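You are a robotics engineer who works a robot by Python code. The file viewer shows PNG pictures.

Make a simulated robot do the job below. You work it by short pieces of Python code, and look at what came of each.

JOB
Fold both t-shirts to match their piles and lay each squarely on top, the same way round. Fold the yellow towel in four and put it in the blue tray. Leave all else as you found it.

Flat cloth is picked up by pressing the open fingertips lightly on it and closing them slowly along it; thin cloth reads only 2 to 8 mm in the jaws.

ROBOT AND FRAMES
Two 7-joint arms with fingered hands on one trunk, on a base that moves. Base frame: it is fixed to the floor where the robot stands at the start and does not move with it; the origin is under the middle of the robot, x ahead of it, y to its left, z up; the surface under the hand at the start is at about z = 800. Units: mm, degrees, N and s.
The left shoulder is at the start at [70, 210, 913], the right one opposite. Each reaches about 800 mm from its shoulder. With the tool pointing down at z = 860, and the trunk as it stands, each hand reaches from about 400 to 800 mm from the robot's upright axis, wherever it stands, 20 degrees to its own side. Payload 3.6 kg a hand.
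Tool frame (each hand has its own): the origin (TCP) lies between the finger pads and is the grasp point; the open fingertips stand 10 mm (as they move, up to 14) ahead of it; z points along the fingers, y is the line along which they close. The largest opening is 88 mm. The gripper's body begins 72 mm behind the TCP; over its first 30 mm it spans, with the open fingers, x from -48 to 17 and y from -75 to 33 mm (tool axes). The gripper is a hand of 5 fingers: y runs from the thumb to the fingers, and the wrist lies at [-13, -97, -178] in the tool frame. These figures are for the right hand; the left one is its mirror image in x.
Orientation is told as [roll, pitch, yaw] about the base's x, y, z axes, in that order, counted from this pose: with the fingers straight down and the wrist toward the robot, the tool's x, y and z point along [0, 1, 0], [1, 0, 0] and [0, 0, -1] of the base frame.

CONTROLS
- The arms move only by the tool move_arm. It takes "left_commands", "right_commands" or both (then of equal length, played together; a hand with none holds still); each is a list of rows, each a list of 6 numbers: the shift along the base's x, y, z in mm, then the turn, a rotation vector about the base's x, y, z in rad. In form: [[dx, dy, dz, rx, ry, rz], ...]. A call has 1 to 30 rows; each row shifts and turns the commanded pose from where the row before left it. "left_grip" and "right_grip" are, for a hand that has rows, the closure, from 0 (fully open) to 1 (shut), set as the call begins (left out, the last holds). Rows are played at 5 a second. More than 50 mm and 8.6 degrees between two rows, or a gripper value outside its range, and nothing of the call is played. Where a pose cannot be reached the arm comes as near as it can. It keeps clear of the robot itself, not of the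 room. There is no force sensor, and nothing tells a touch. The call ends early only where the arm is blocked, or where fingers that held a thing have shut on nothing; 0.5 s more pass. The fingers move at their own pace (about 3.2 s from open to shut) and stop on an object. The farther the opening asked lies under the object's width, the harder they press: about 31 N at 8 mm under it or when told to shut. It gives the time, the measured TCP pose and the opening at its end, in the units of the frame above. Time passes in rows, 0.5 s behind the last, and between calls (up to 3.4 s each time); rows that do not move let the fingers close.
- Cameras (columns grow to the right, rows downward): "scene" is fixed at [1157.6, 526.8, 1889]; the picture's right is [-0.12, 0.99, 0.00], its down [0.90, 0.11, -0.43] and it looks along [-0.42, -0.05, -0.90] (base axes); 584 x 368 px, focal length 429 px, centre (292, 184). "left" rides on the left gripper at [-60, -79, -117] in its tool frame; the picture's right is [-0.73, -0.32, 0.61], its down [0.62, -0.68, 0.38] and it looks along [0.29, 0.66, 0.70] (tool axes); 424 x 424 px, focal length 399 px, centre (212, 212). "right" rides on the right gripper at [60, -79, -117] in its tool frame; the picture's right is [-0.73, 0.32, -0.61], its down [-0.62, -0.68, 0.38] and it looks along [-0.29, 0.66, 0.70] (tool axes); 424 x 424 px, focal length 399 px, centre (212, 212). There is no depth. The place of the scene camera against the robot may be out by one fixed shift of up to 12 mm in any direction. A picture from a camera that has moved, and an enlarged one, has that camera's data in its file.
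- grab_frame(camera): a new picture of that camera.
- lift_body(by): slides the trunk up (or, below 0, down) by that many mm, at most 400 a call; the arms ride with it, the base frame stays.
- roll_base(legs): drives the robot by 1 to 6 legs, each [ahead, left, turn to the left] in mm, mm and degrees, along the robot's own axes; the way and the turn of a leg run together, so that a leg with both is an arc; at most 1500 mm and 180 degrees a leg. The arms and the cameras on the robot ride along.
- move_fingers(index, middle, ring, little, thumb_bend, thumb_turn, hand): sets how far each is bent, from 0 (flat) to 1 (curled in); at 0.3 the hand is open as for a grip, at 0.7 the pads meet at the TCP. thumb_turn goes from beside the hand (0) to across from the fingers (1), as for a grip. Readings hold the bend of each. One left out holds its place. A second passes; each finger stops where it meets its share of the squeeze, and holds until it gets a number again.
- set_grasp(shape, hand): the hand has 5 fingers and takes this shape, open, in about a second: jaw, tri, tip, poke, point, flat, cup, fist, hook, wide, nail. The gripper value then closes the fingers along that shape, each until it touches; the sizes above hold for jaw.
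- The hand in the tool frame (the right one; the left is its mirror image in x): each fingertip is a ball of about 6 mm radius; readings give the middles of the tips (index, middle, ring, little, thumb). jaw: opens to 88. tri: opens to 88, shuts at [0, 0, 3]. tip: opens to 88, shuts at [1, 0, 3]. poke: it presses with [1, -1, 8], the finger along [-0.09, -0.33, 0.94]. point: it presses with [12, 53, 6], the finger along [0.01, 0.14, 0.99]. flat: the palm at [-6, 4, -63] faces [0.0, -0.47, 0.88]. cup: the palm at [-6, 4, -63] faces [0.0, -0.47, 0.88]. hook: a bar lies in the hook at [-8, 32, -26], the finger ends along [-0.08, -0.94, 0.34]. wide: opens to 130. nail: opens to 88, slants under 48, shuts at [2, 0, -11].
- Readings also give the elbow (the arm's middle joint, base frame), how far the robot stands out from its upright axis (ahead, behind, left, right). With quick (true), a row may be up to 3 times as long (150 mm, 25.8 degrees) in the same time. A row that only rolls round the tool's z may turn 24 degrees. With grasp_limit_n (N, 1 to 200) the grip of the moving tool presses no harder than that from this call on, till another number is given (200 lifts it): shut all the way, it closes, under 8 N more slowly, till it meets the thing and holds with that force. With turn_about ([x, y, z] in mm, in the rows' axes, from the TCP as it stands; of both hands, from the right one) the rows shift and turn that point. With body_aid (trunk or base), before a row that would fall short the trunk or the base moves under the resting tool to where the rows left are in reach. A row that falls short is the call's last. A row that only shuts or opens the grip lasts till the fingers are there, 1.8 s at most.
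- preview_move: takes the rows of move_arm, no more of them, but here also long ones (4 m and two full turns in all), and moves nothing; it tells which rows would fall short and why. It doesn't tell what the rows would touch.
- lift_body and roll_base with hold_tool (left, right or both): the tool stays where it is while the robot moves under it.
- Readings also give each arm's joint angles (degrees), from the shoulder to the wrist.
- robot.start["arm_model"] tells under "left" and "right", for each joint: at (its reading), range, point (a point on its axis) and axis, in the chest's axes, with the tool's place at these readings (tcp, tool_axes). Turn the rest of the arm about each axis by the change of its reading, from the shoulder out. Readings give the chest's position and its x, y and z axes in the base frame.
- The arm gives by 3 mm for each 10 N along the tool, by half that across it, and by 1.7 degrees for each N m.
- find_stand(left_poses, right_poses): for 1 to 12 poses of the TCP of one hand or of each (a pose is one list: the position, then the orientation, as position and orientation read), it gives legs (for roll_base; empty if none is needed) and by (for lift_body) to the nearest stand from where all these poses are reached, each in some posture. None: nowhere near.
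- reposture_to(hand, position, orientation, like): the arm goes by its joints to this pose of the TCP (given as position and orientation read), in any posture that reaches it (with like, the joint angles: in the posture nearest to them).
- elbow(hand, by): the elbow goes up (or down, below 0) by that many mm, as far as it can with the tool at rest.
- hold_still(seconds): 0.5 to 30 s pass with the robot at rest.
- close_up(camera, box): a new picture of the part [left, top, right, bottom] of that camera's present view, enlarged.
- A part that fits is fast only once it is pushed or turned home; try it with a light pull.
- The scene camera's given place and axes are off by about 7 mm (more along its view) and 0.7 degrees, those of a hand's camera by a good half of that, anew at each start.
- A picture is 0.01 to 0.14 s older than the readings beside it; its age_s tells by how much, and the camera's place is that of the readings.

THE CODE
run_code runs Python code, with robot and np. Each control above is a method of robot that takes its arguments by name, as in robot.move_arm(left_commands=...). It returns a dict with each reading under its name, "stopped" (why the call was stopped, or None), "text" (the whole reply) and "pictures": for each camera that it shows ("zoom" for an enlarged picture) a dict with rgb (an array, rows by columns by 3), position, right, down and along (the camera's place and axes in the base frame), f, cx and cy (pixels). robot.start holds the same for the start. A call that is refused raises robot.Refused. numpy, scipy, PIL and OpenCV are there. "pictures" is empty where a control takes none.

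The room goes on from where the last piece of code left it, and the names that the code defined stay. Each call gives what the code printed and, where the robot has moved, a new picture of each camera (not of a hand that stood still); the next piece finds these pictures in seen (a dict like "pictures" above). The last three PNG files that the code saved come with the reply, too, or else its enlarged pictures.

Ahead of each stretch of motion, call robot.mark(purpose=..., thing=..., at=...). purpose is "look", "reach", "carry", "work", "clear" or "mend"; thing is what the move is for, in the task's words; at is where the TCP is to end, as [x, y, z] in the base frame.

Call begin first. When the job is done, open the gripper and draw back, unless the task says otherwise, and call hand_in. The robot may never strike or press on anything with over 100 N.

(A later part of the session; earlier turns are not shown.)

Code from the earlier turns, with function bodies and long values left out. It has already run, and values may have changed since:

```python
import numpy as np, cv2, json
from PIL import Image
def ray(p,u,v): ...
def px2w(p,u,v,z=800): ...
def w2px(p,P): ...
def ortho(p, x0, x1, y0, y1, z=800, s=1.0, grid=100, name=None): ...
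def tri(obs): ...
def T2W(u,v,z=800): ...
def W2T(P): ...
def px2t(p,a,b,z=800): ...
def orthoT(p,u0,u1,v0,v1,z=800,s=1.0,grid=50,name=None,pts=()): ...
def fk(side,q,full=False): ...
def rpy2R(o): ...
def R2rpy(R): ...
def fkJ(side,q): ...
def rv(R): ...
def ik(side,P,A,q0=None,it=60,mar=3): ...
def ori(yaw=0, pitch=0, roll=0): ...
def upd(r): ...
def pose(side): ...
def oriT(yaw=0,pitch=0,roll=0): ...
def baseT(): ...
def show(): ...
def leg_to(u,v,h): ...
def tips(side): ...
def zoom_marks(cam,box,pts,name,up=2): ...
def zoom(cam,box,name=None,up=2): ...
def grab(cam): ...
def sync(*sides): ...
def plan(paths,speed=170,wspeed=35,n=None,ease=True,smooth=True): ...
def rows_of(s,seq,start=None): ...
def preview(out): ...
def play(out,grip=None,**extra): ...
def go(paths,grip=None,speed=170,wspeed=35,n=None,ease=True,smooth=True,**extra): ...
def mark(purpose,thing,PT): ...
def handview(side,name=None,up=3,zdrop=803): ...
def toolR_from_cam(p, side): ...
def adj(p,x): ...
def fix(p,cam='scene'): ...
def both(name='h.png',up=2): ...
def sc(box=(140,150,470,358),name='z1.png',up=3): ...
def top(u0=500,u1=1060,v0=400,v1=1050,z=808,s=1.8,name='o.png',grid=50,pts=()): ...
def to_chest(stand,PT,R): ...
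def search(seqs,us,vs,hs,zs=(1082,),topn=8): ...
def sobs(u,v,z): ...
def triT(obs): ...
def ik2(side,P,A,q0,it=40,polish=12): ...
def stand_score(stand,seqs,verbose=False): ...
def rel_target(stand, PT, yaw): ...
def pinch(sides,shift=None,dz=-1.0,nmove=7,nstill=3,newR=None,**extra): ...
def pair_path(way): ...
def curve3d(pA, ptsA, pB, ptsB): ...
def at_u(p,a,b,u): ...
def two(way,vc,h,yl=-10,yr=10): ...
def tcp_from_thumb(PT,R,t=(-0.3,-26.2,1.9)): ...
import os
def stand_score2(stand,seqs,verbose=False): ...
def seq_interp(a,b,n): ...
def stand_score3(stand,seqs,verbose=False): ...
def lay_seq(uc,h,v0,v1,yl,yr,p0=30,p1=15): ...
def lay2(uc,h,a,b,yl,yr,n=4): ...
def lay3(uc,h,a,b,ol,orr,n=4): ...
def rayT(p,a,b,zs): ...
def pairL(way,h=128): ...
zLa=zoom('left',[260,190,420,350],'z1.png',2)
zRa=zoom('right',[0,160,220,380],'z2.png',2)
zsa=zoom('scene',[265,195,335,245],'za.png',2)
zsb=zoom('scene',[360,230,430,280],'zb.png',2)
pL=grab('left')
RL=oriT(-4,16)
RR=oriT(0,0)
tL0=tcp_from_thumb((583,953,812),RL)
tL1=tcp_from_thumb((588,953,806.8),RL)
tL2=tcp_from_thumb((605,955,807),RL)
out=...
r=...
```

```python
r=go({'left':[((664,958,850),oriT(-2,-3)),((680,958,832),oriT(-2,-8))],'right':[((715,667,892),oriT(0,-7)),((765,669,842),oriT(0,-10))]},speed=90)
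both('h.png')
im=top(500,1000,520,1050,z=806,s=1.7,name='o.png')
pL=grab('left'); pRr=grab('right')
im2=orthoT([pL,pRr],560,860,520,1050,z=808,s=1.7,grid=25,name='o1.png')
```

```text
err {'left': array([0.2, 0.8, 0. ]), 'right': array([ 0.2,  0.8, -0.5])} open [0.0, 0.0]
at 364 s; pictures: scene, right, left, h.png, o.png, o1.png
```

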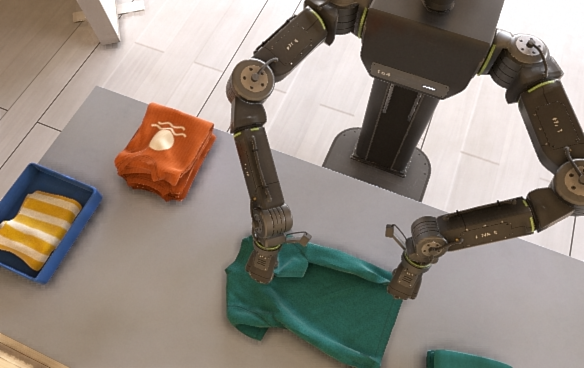

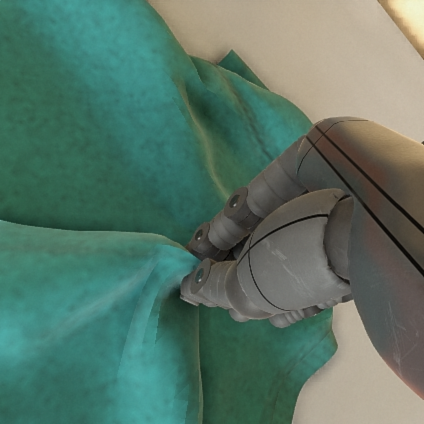

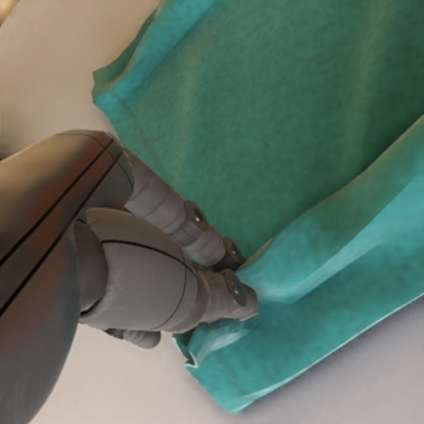

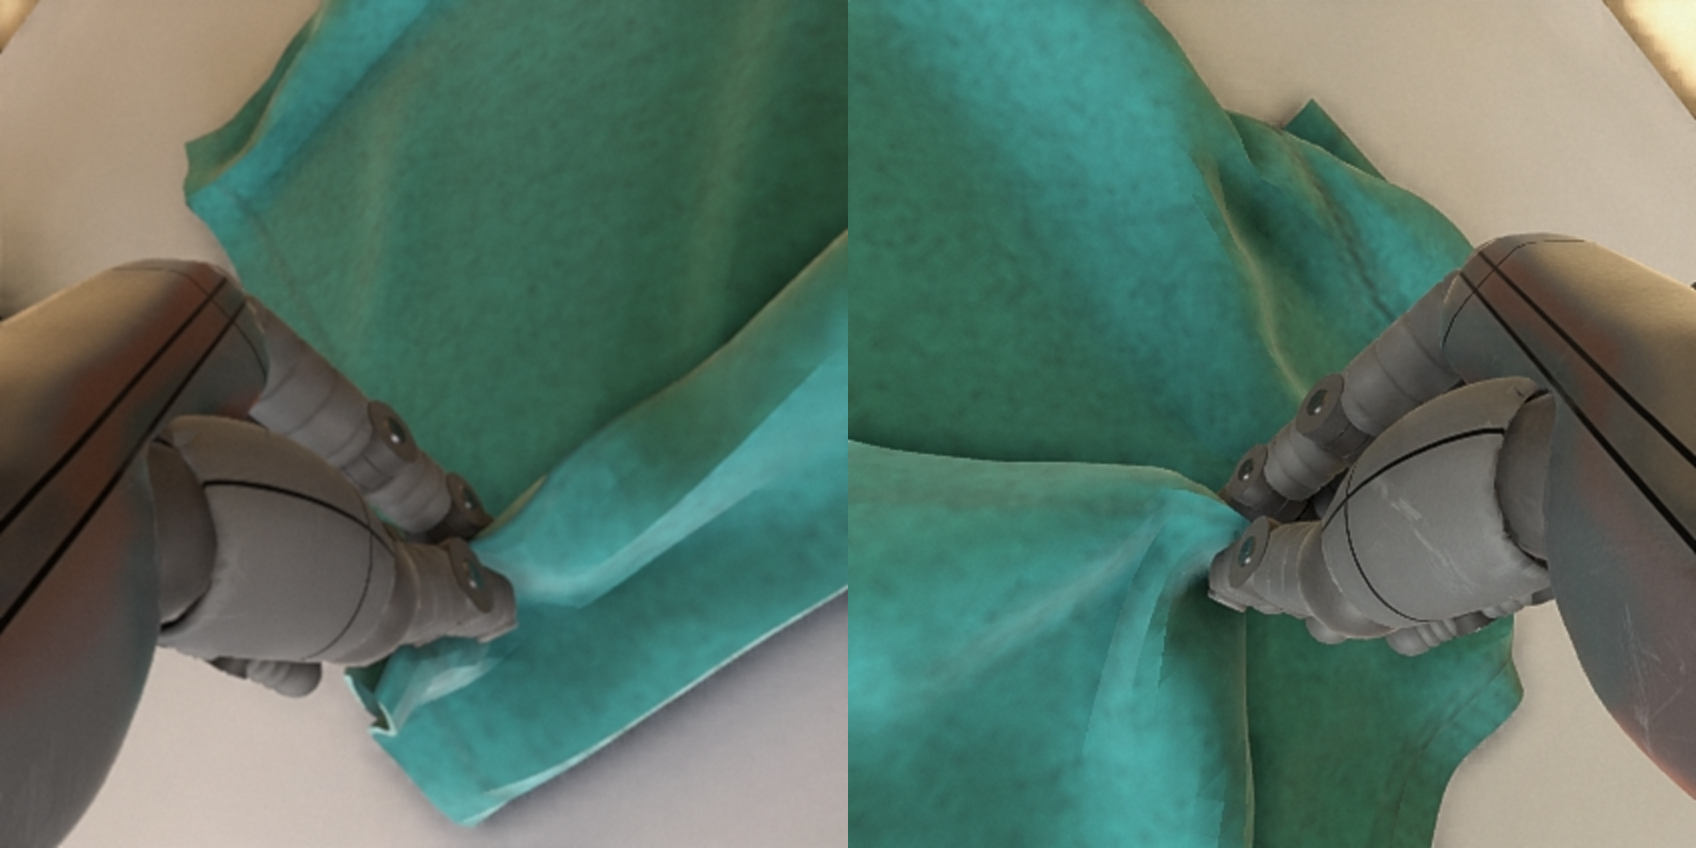

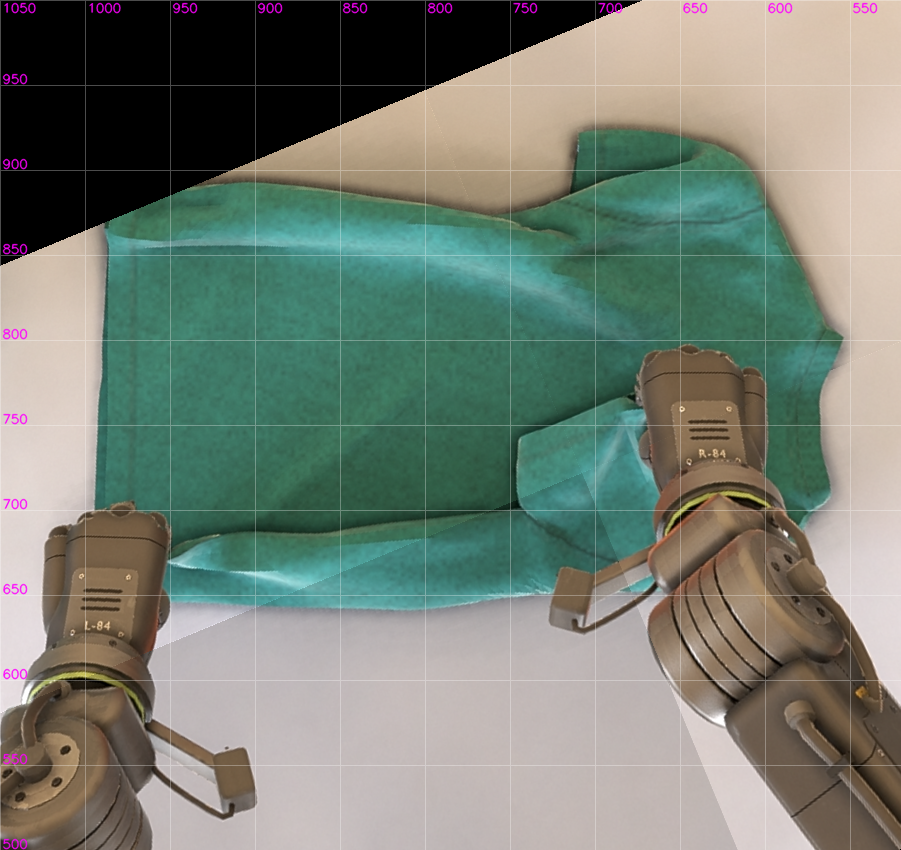

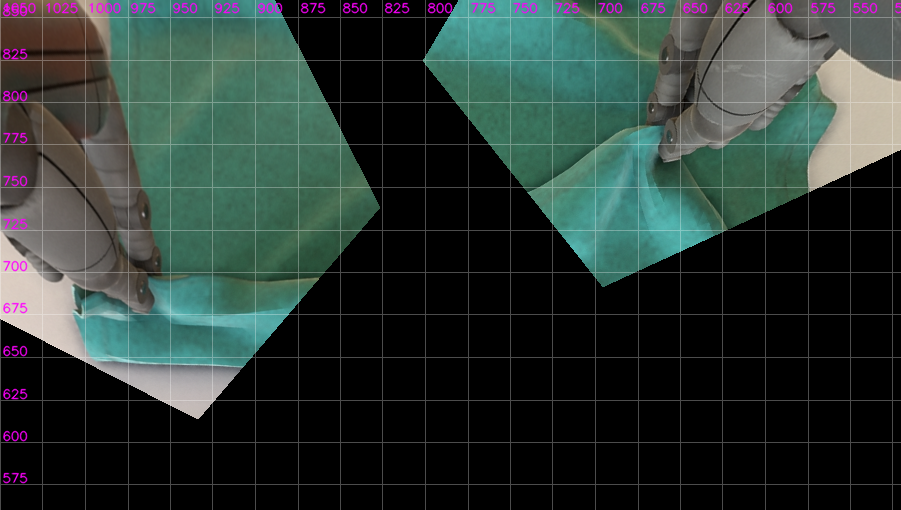

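```python
r=go({'left':[((693,961,826),oriT(-2,-8))],'right':[((784,662,830),oriT(0,-10))]},speed=50)
mark('clear','green t-shirt',(790,810,900))
r=go({'left':[((716,961,824),oriT(-2,-3))],'right':[((806,662,827),oriT(0,-4))]},grip={'left':0.55,'right':0.55},n=8,ease=False)
r=go({'left':[((745,961,824),oriT(-2,0)),((770,965,890),oriT(0,0))],'right':[((828,662,828),oriT(0,0)),((835,660,895),oriT(0,5))]},speed=110)
both('h.png')
im=top(500,1000,520,1050,z=808,s=1.7,name='o.png')
```

```text
err {'left': array([-0.1,  0.6, -0.1]), 'right': array([-0.3,  0.7, -0.6])} open [0.0, 0.0]
err {'left': array([-0.2,  0.1,  0.6]), 'right': array([-0.3,  0.9, -0.5])} open [39.6, 38.8]
err {'left': array([0.1, 0.4, 0.7]), 'right': array([ 0.1,  0.7, -1. ])} open [39.6, 38.8]
at 369 s; pictures: scene, right, left, h.png, o.png
```

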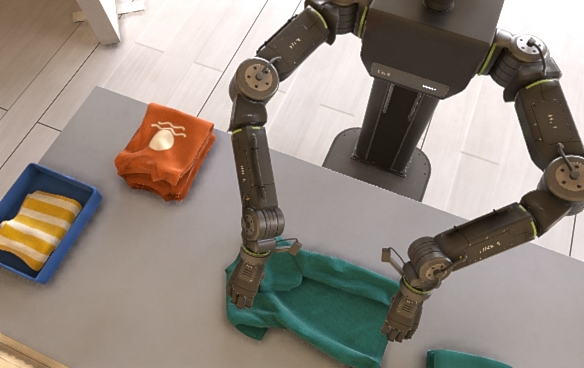

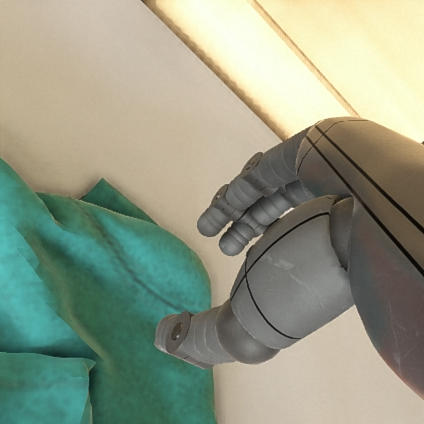

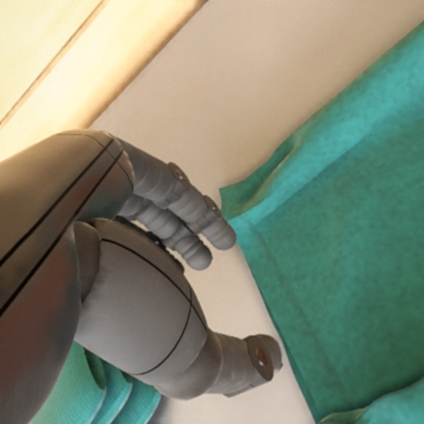

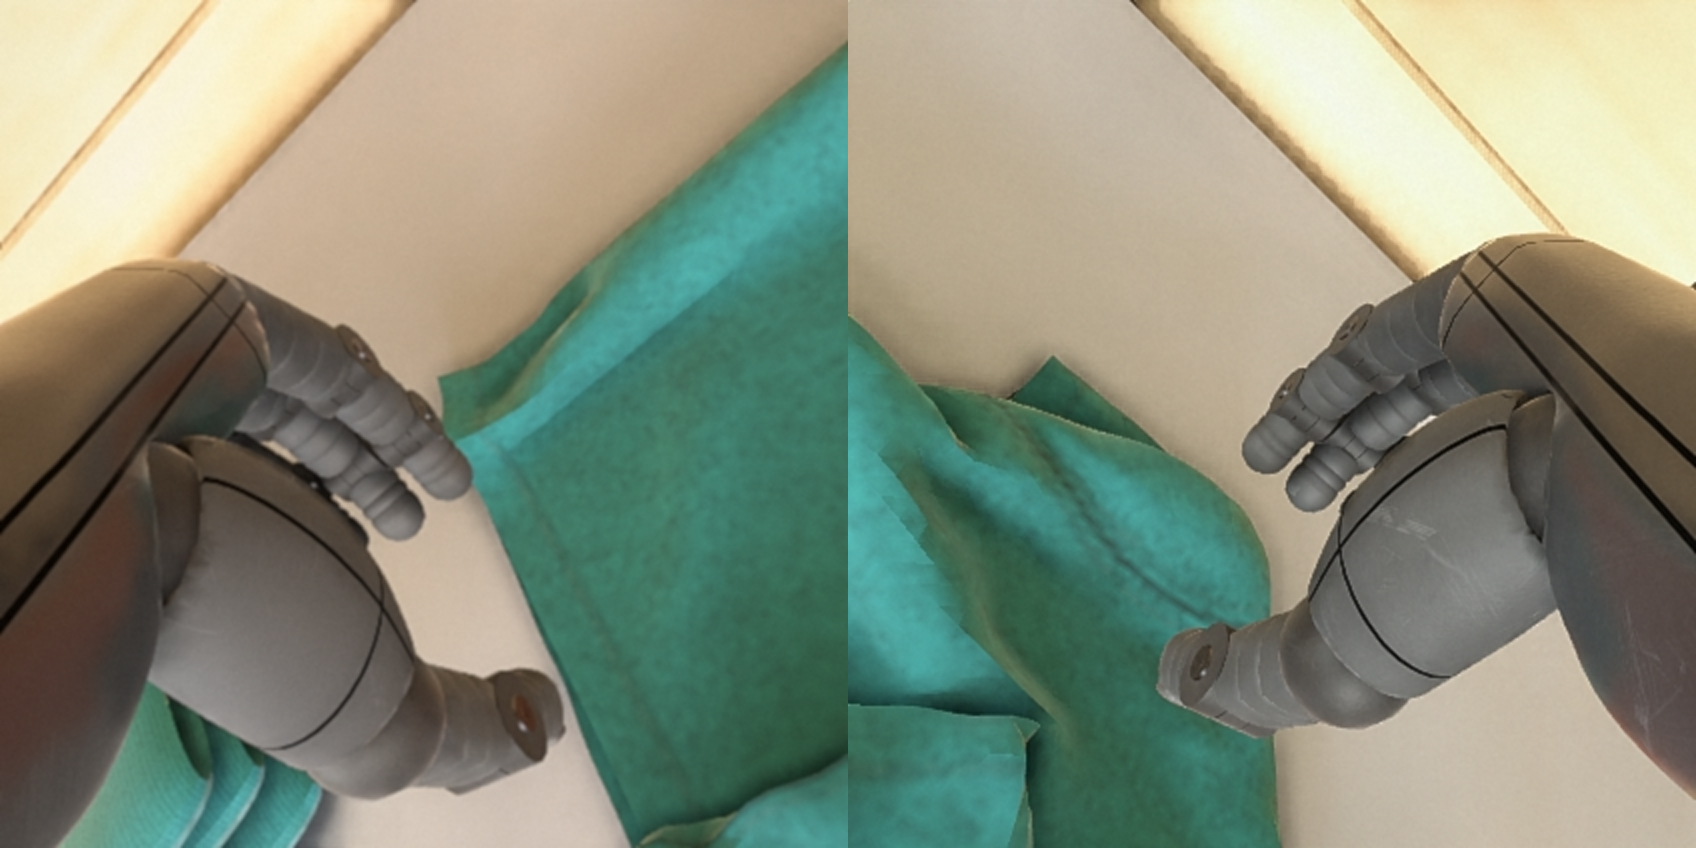

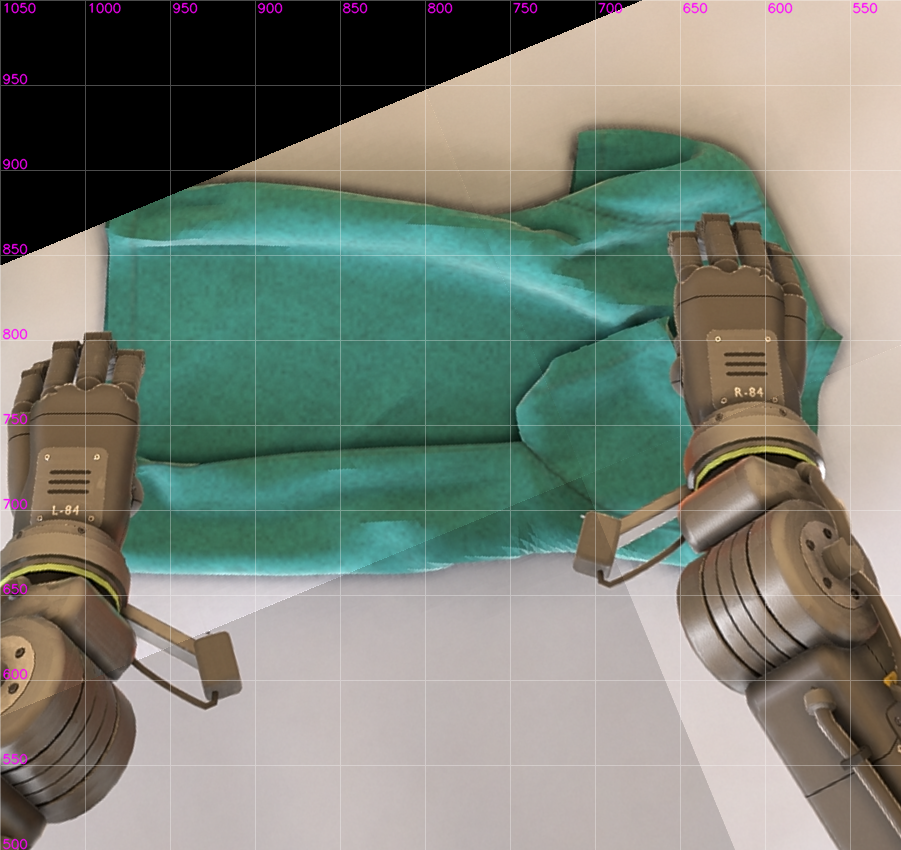

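```python
pL2=grab('left'); pR2=grab('right')
print('far hem corner',triT([(pL,187/2,143/2),(pL2,440/2,377/2)]),'hump at hem',triT([(pL,187/2,193/2),(pL2,455/2,442/2)]))
zsc=zoom('scene',[215,290,295,352],'z0.png',2)
print('tip',triT([(pRr,(1311-848)/2,99/2),(pR2,(1053-848)/2,355/2)]))
mark('reach','green t-shirt',(900,830,812))
upd(robot.roll_base(legs=[leg_to(275,830,0)],hold_tool='both')); sync(); show()
zsc=zoom('scene',[215,290,295,352],'z0.png',2)
zLb=zoom('left',[190,90,350,250],'z1.png',2)
```

```text
far hem corner (array([893.6, 976.2, 813.9]), array([0., 0.])) hump at hem (array([857.7, 980.1, 822.2]), array([0.7, 0.7]))
tip (array([931.6, 707.9, 793.9]), array([0., 0.]))
left T [774.8 964.9 890.8] rpyT [-0.1 -0.2 -0.1] open 39.6 q [97, 46, -111, 123, 46, -69, 90]
right T [839.1 659.5 894.5] rpyT [-0.1 -5.1  0.2] open 38.8 q [104, 45, -121, 112, 44, -56, 88]
base [282.2 828.4  -0.1] chest z 1137.0 t 373.5
at 373 s; pictures: scene, right, left, z0.png, z1.png
```

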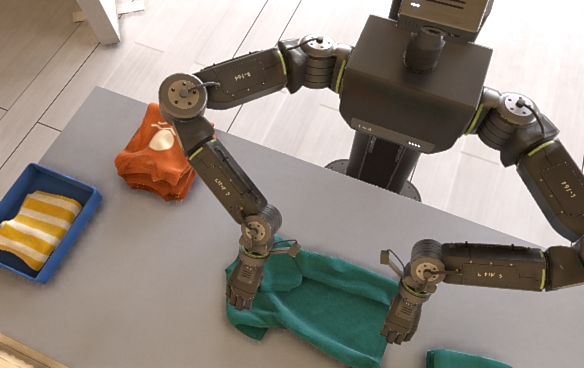

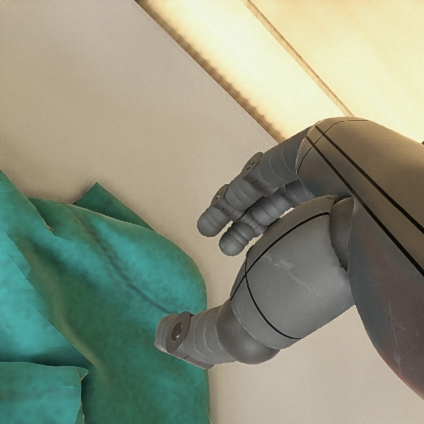

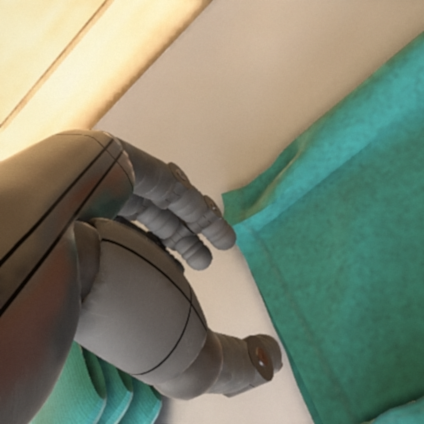

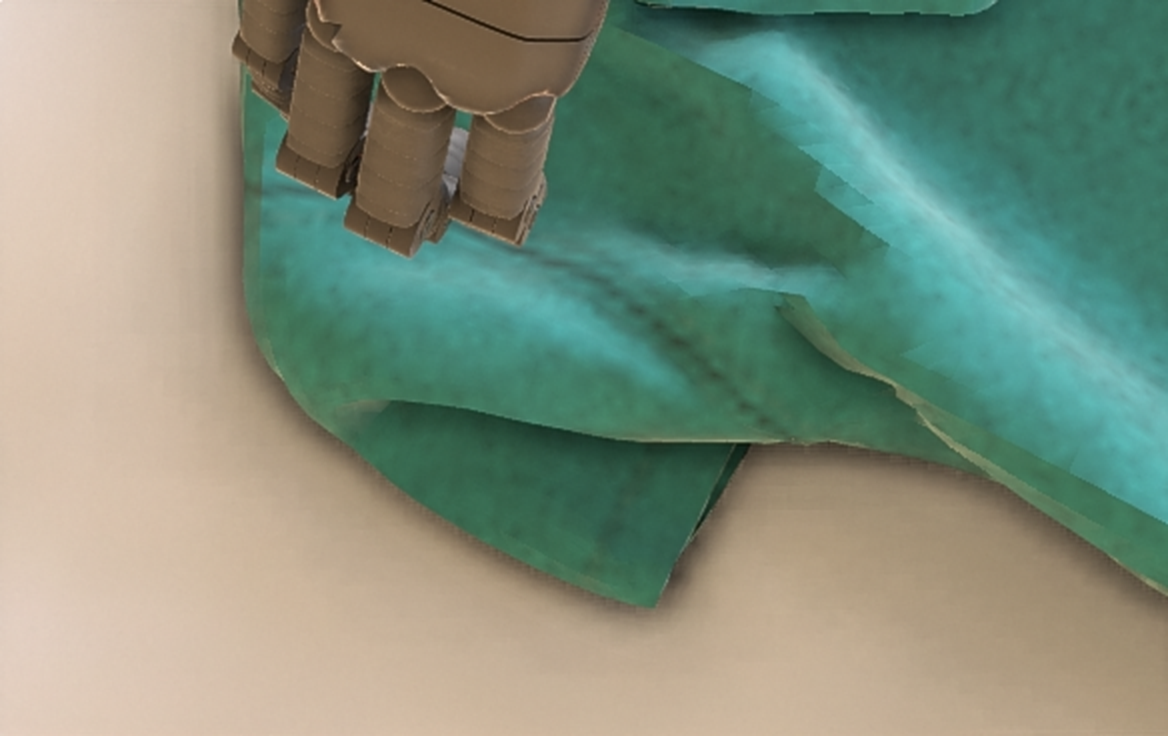

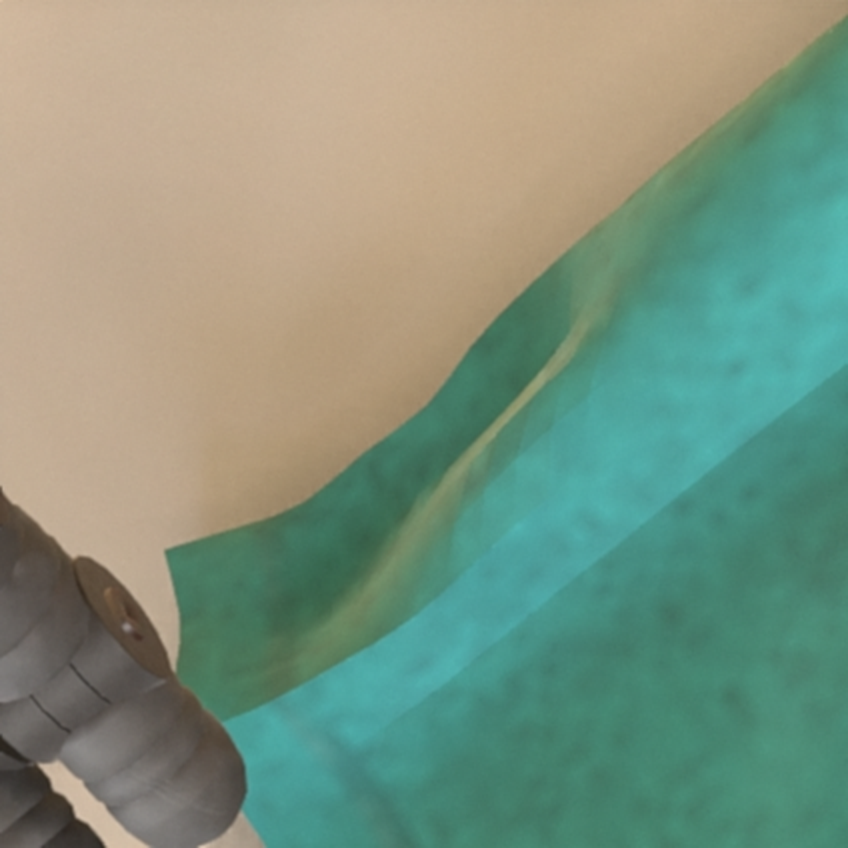

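```python
RL=oriT(0,-10); RR=oriT(0,1.5)
out=plan({'left':[((870,959,860),oriT(0,-7)),((888,958,835),RL),((887,958,820),RL),((886,958,814.5),RL)],'right':[((915,690,860),RR),((927,695,818),RR),((904,696,813.5),RR),((901,696,808),RR)]},speed=85); print(len(out['left'])); r=preview(out)
if 'every row is in reach' in r['text']:
    play(out,grip={'left':0.69,'right':0.64}); print(W2T(tips('left')).round(1)); print(W2T(tips('right')).round(1))
    a=zoom('left',[150,170,380,400],'z1.png',2); b_=zoom('right',[60,170,290,400],'z2.png',2)
    Image.fromarray(np.hstack([np.array(Image.open('z1.png')),np.array(Image.open('z2.png'))])).save('h.png')
    os.remove('z1.png'); os.remove('z2.png')
    zsc=zoom('scene',[215,290,295,352],'z0.png',2)
```

```text
12
every row is in reach
left fingertips at the last pose, as now bent (base frame): [[1133.0, 675.0, 807.0], [1136.0, 689.0, 807.0], [1141.0, 702.0, 810.0], [1147.0, 714.0, 820.0], [1085.0, 694.0, 817.0]]
right fingertips at the last pose, as now bent (base frame): [[1081.0, 428.0, 806.0], [1076.0, 414.0, 805.0], [1073.0, 401.0, 809.0], [1071.0, 388.0, 819.0], [1029.0, 437.0, 804.0]]
err {'left': array([-0.1,  0.2,  0.2]), 'right': array([0.4, 0.5, 3. ])} open [26.4, 31.4]
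[[904.2 953.8 808.8]
 [904.3 967.6 808.8]
 [905.9 980.1 811.6]
 [909.2 994.3 821.1]
 [865.3 958.8 815.5]]
[[922.4 701.5 807.9]
 [923.  687.4 808.4]
 [923.1 673.2 811.5]
 [925.  660.4 820.9]
 [881.1 696.7 808.7]]
at 376 s; pictures: scene, right, left, h.png, z0.png
```

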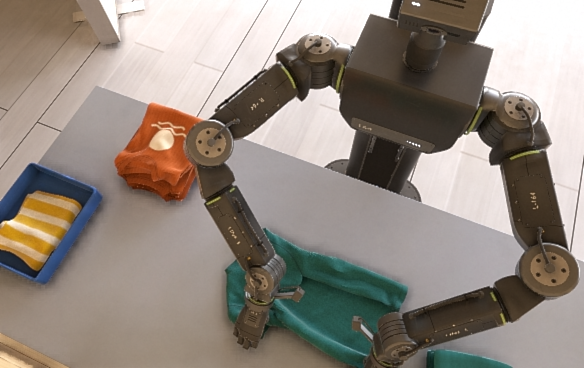

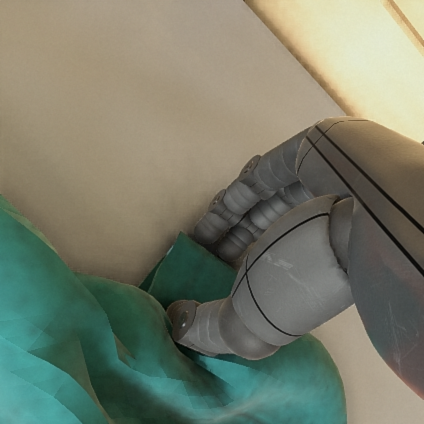

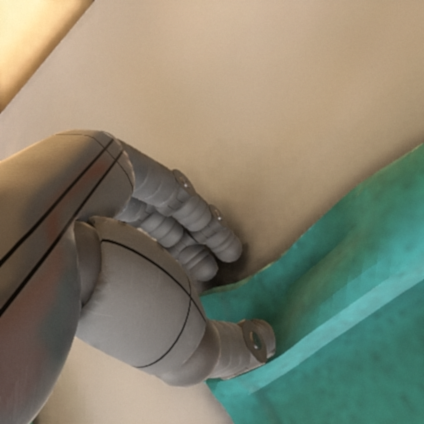

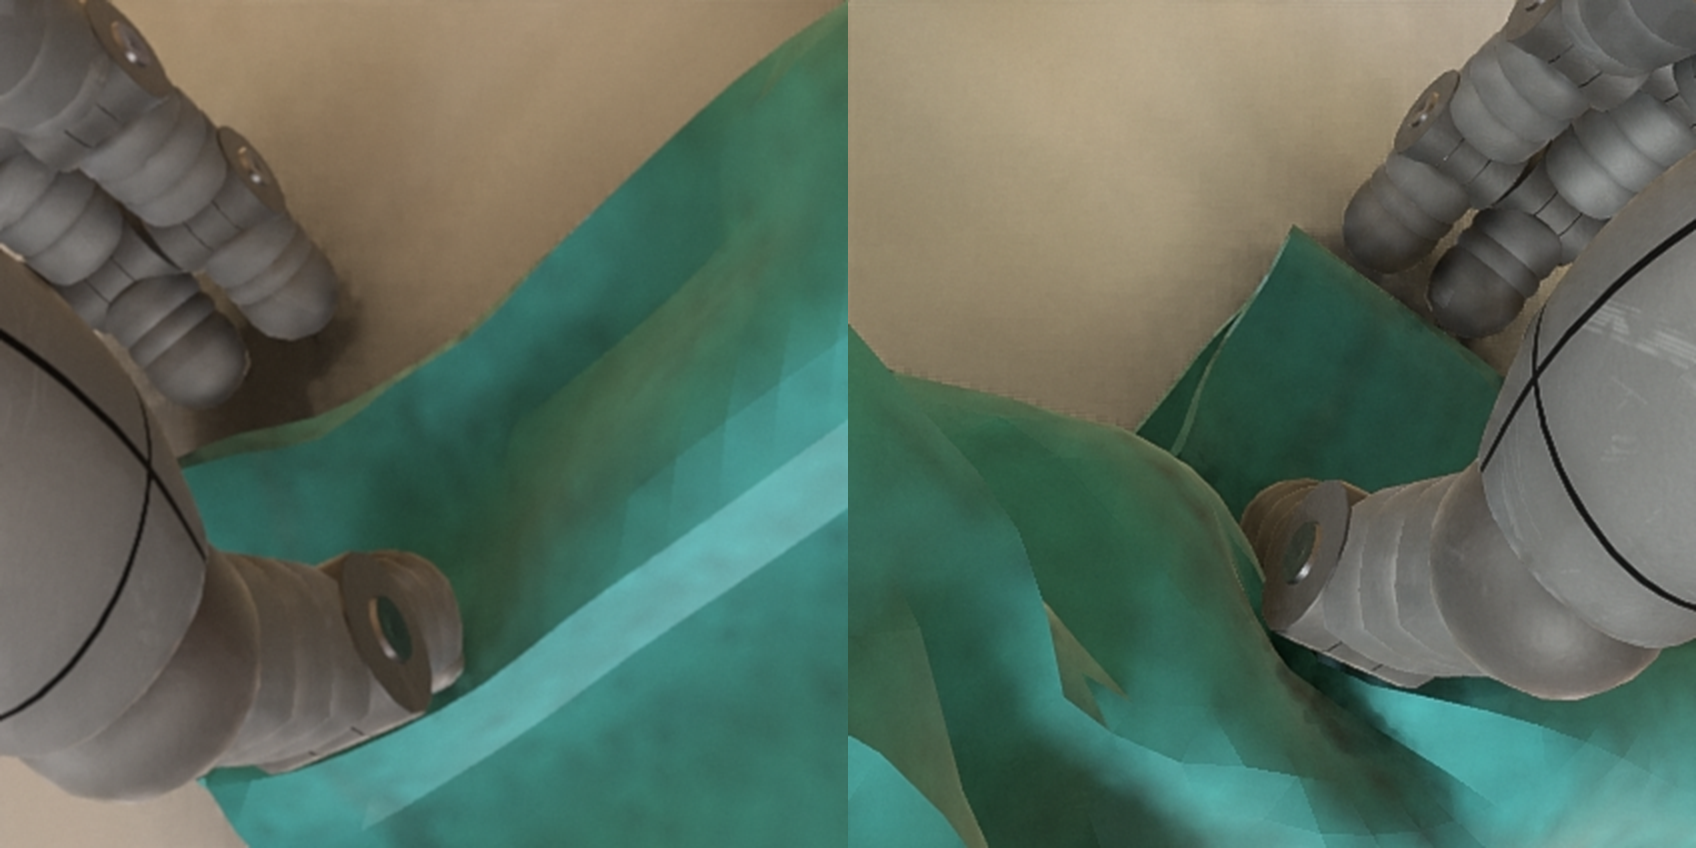

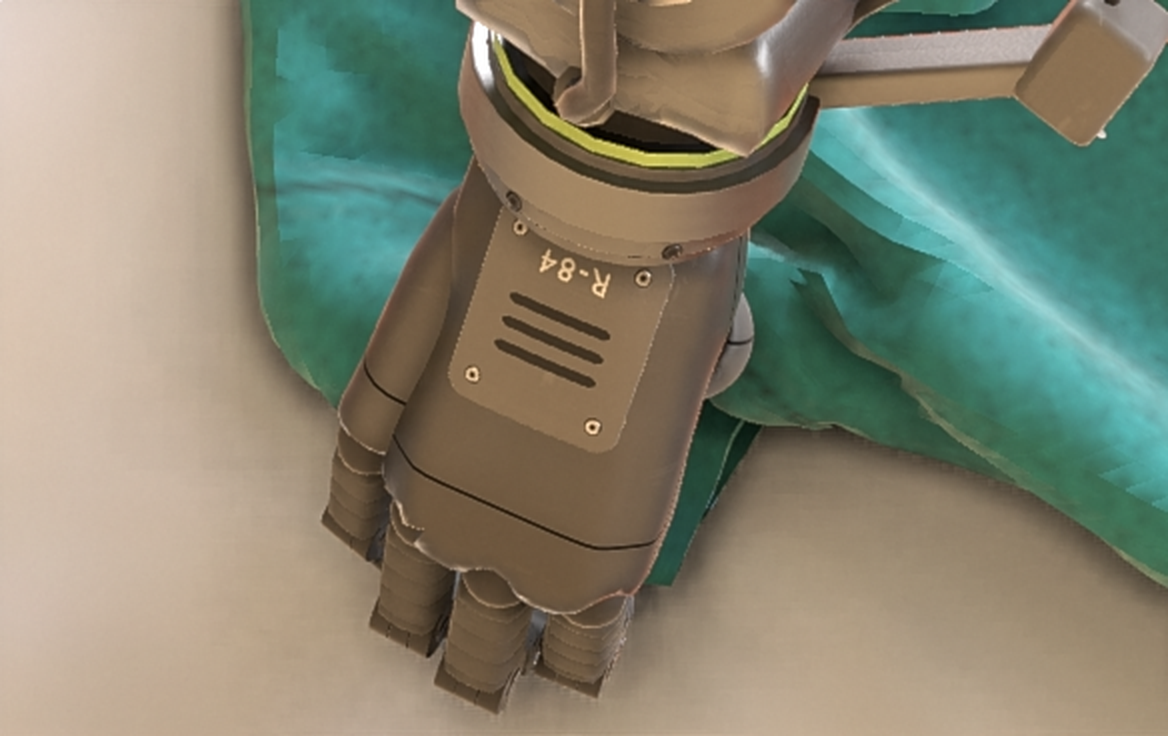

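```python
pinch(['left','right'],{'left':-6,'right':-12},dz={'left':-0.8,'right':-1},nmove=7,nstill=3,grasp_limit_n=22)
mark('work','green t-shirt',(770,820,830))
r=go({'left':[((881,958,822),RL),((880,958,838),oriT(0,-6))],'right':[((910,692,838),oriT(5,1)),((955,682,866),oriT(18,0))]},speed=80)
both('h.png')
im=top(550,1050,520,1050,z=808,s=1.7,name='o.png')
```

```text
err {'left': array([ 0.3, -0. ,  0.2]), 'right': array([0.1, 0.1, 4.5])} open [0.0, 0.0]
err {'left': array([ 0.5, -0.4, -0.5]), 'right': array([ 0.2,  0.1, -0.4])} open [0.0, 0.0]
at 382 s; pictures: scene, right, left, h.png, o.png
```

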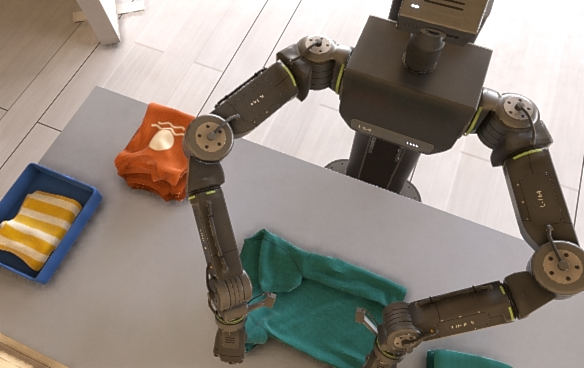

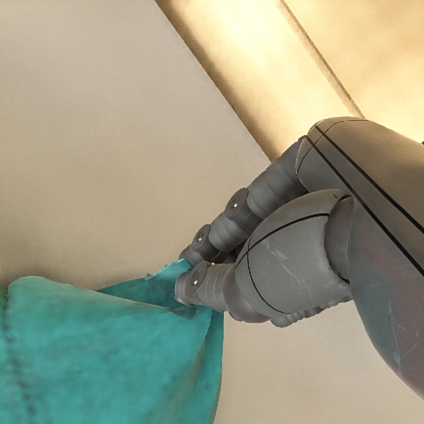

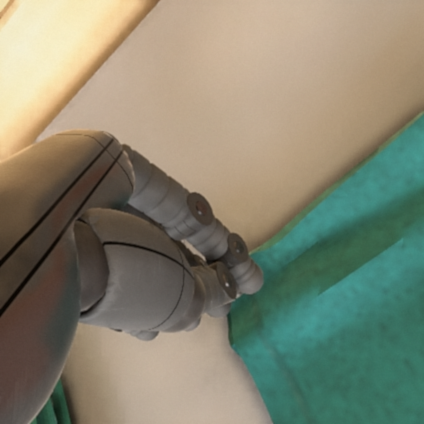

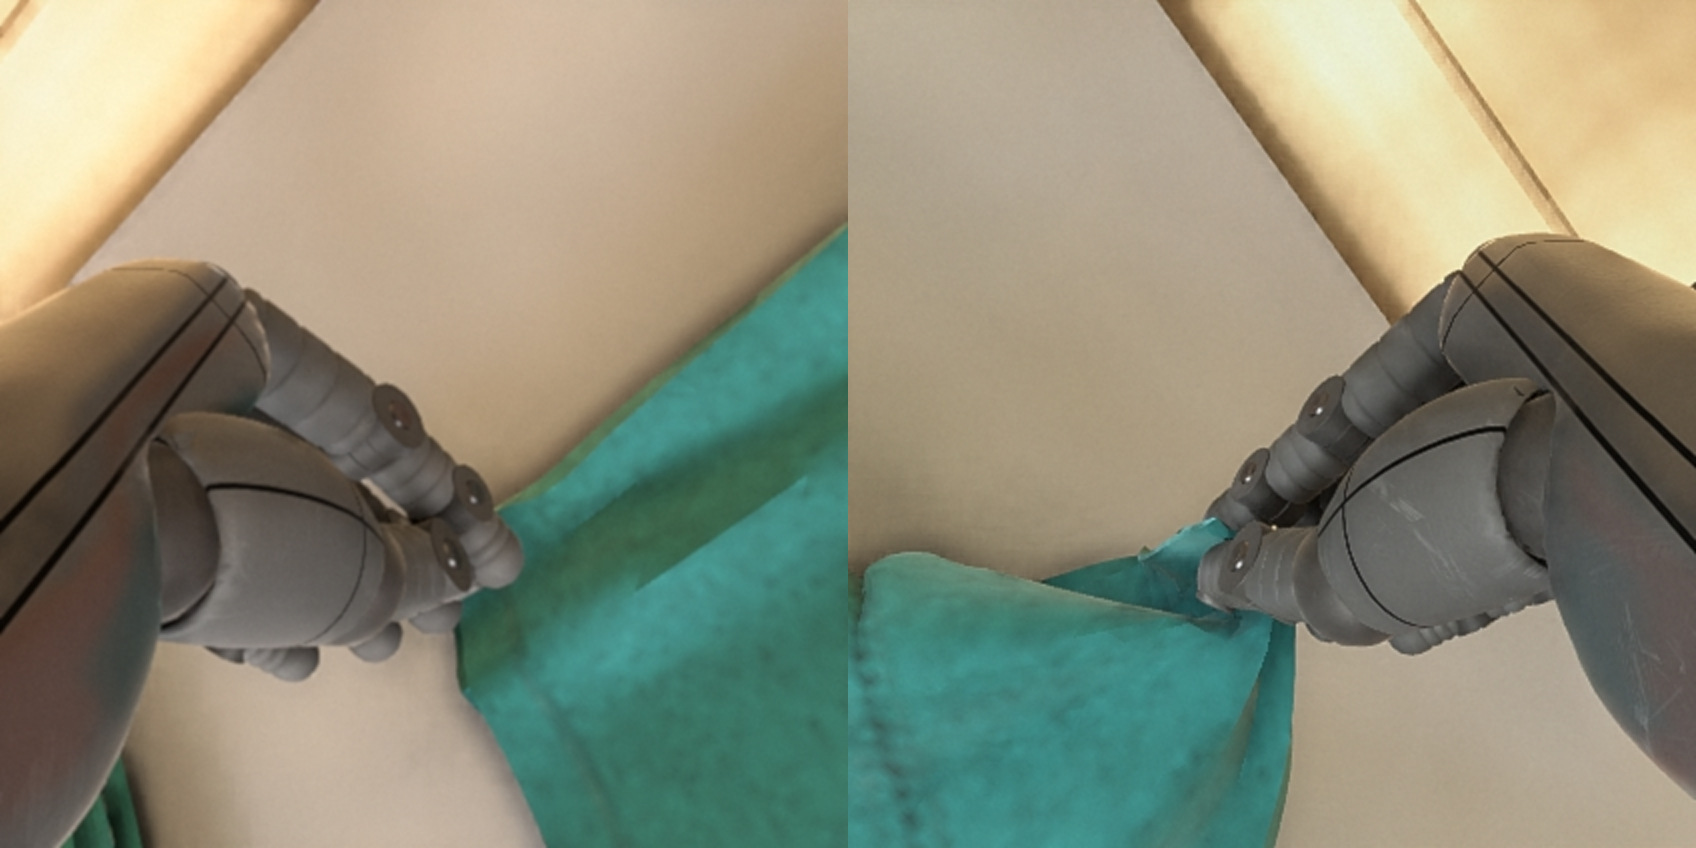

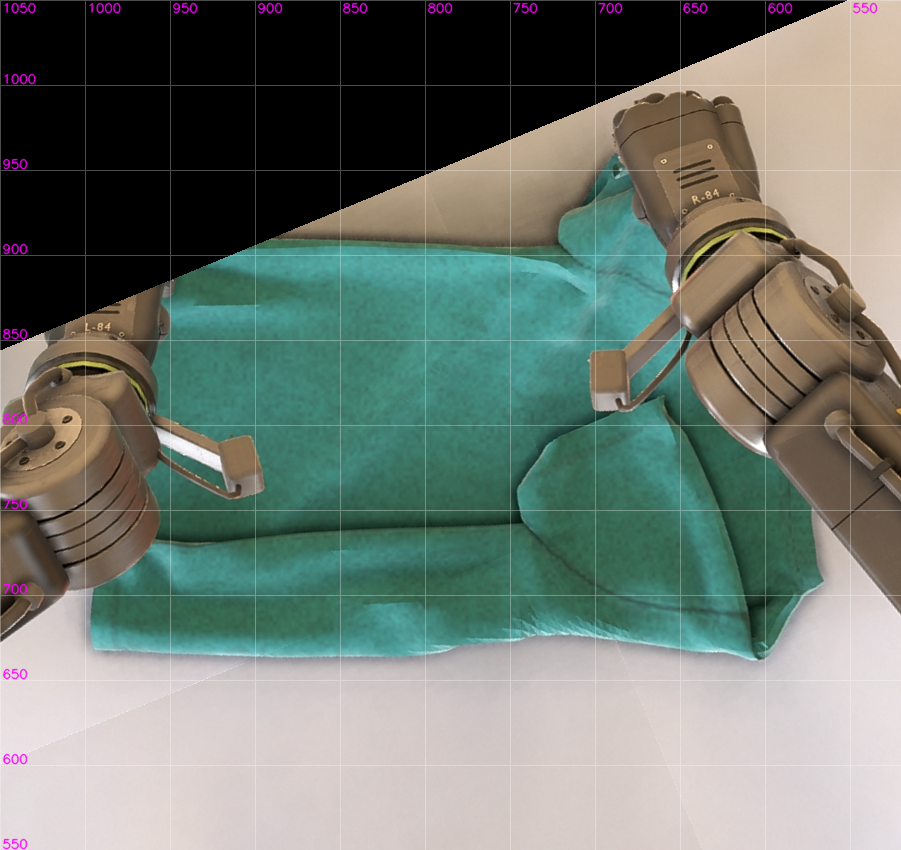

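```python
pL=grab('left')
im2=orthoT([pL],800,980,880,1040,z=806,s=5,grid=10,name='o1.png')
print([px2t(pL,x/2,y/2,806) for x,y in [(498,508),(600,432),(700,345),(760,292),(458,630),(462,690),(540,845)]])
zR11=zoom('right',[0,190,234,424],'z1.png',2)
```

```text
[array([905.6, 954.7, 806. ]), array([904.7, 924.3, 806. ]), array([906.3, 895.5, 806. ]), array([907.4, 879.1, 806. ]), array([886.6, 978.2, 806. ]), array([874.4, 983.7, 806. ]), array([839.2, 982.2, 806. ])]
at 382 s; pictures: o1.png, z1.png
```

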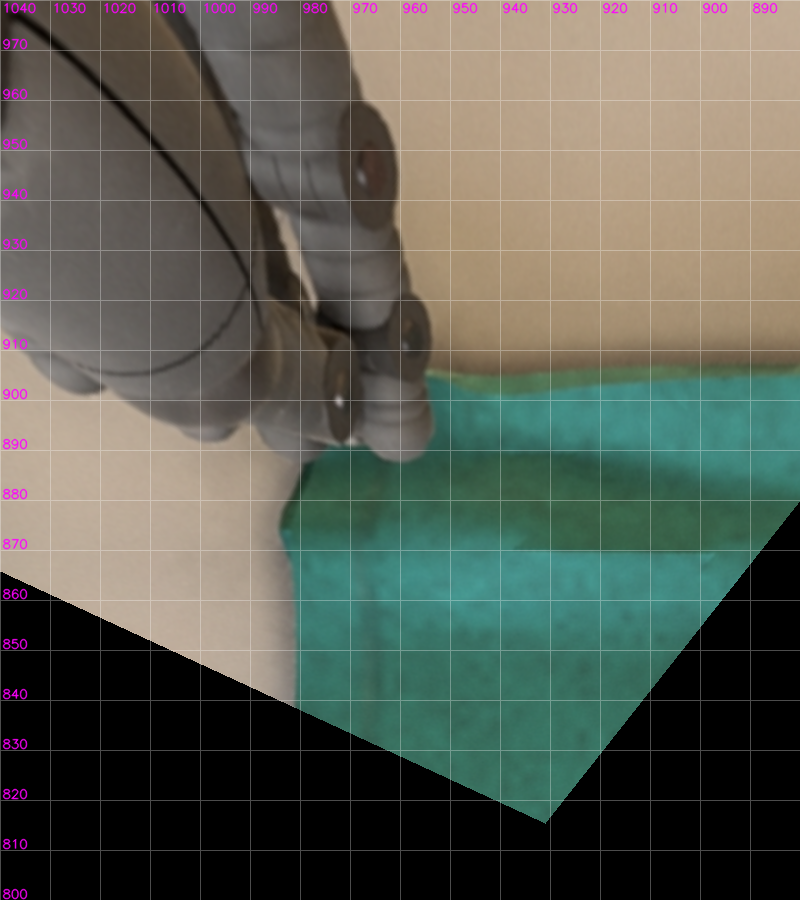

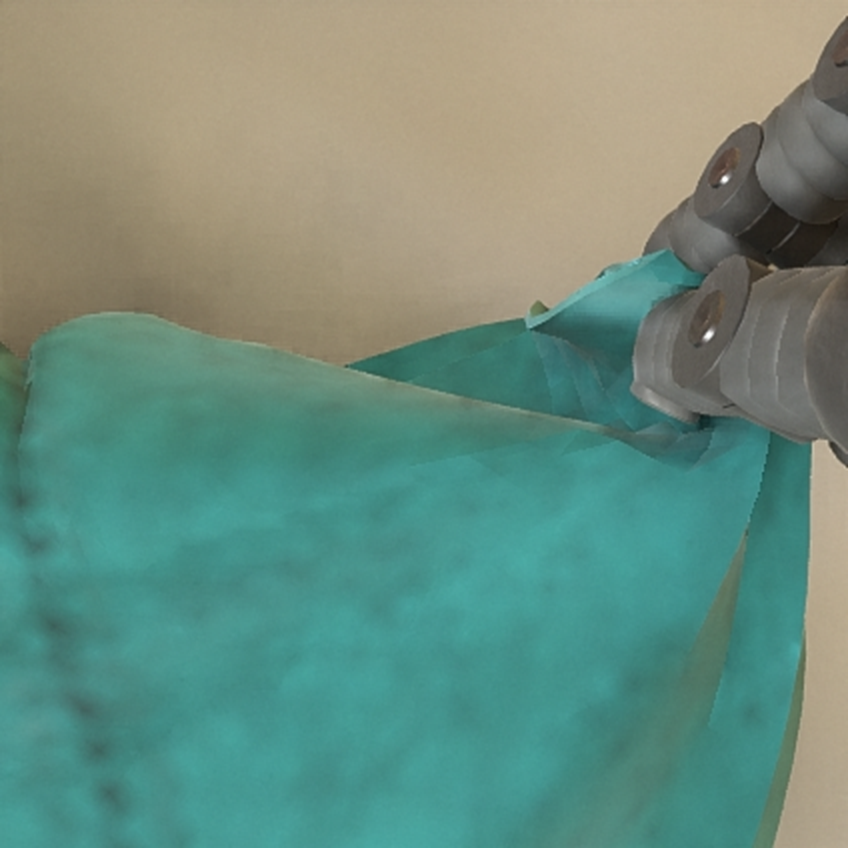

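```python
mark('mend','green t-shirt hem corner',(888,955,808))
RL=oriT(0,1.5)
o=plan({'left':[((888,956,828),RL),((888,955,807.8),RL)],'right':[((953,684,872),oriT(2,0)),((947,685,882),oriT(-14,0))]},n=11,ease=True)
play(o,grip={'left':0.61}); print(W2T(tips('left')).round(1))
pinch(['left'],{'left':-13},dz=-1,nmove=7,nstill=3,grasp_limit_n=22)
mark('work','green t-shirt',(780,820,830))
r=go({'left':[((872,955,822),RL),((858,956,842),oriT(0,3))],'right':[((932,685,902),oriT(-10,0)),((890,685,928),oriT(2,3))]},speed=80)
both('h.png')
im=top(550,1050,520,1050,z=808,s=1.7,name='o.png')
```

```text
err {'left': array([0.5, 0.4, 3. ]), 'right': array([-0.6,  0.1,  0.6])} open [34.8, 0.0]
[[912.6 951.  807.9]
 [913.4 965.8 807.8]
 [913.2 978.3 811.4]
 [913.  991.6 820.9]
 [864.1 955.3 808.7]]
err {'left': array([0.8, 0.1, 3.5])} open [0.0]
err {'left': array([ 0.4, -0. , -0.2]), 'right': array([ 0.4,  0.5, -0.2])} open [0.0, 0.0]
at 390 s; pictures: scene, right, left, h.png, o.png
```

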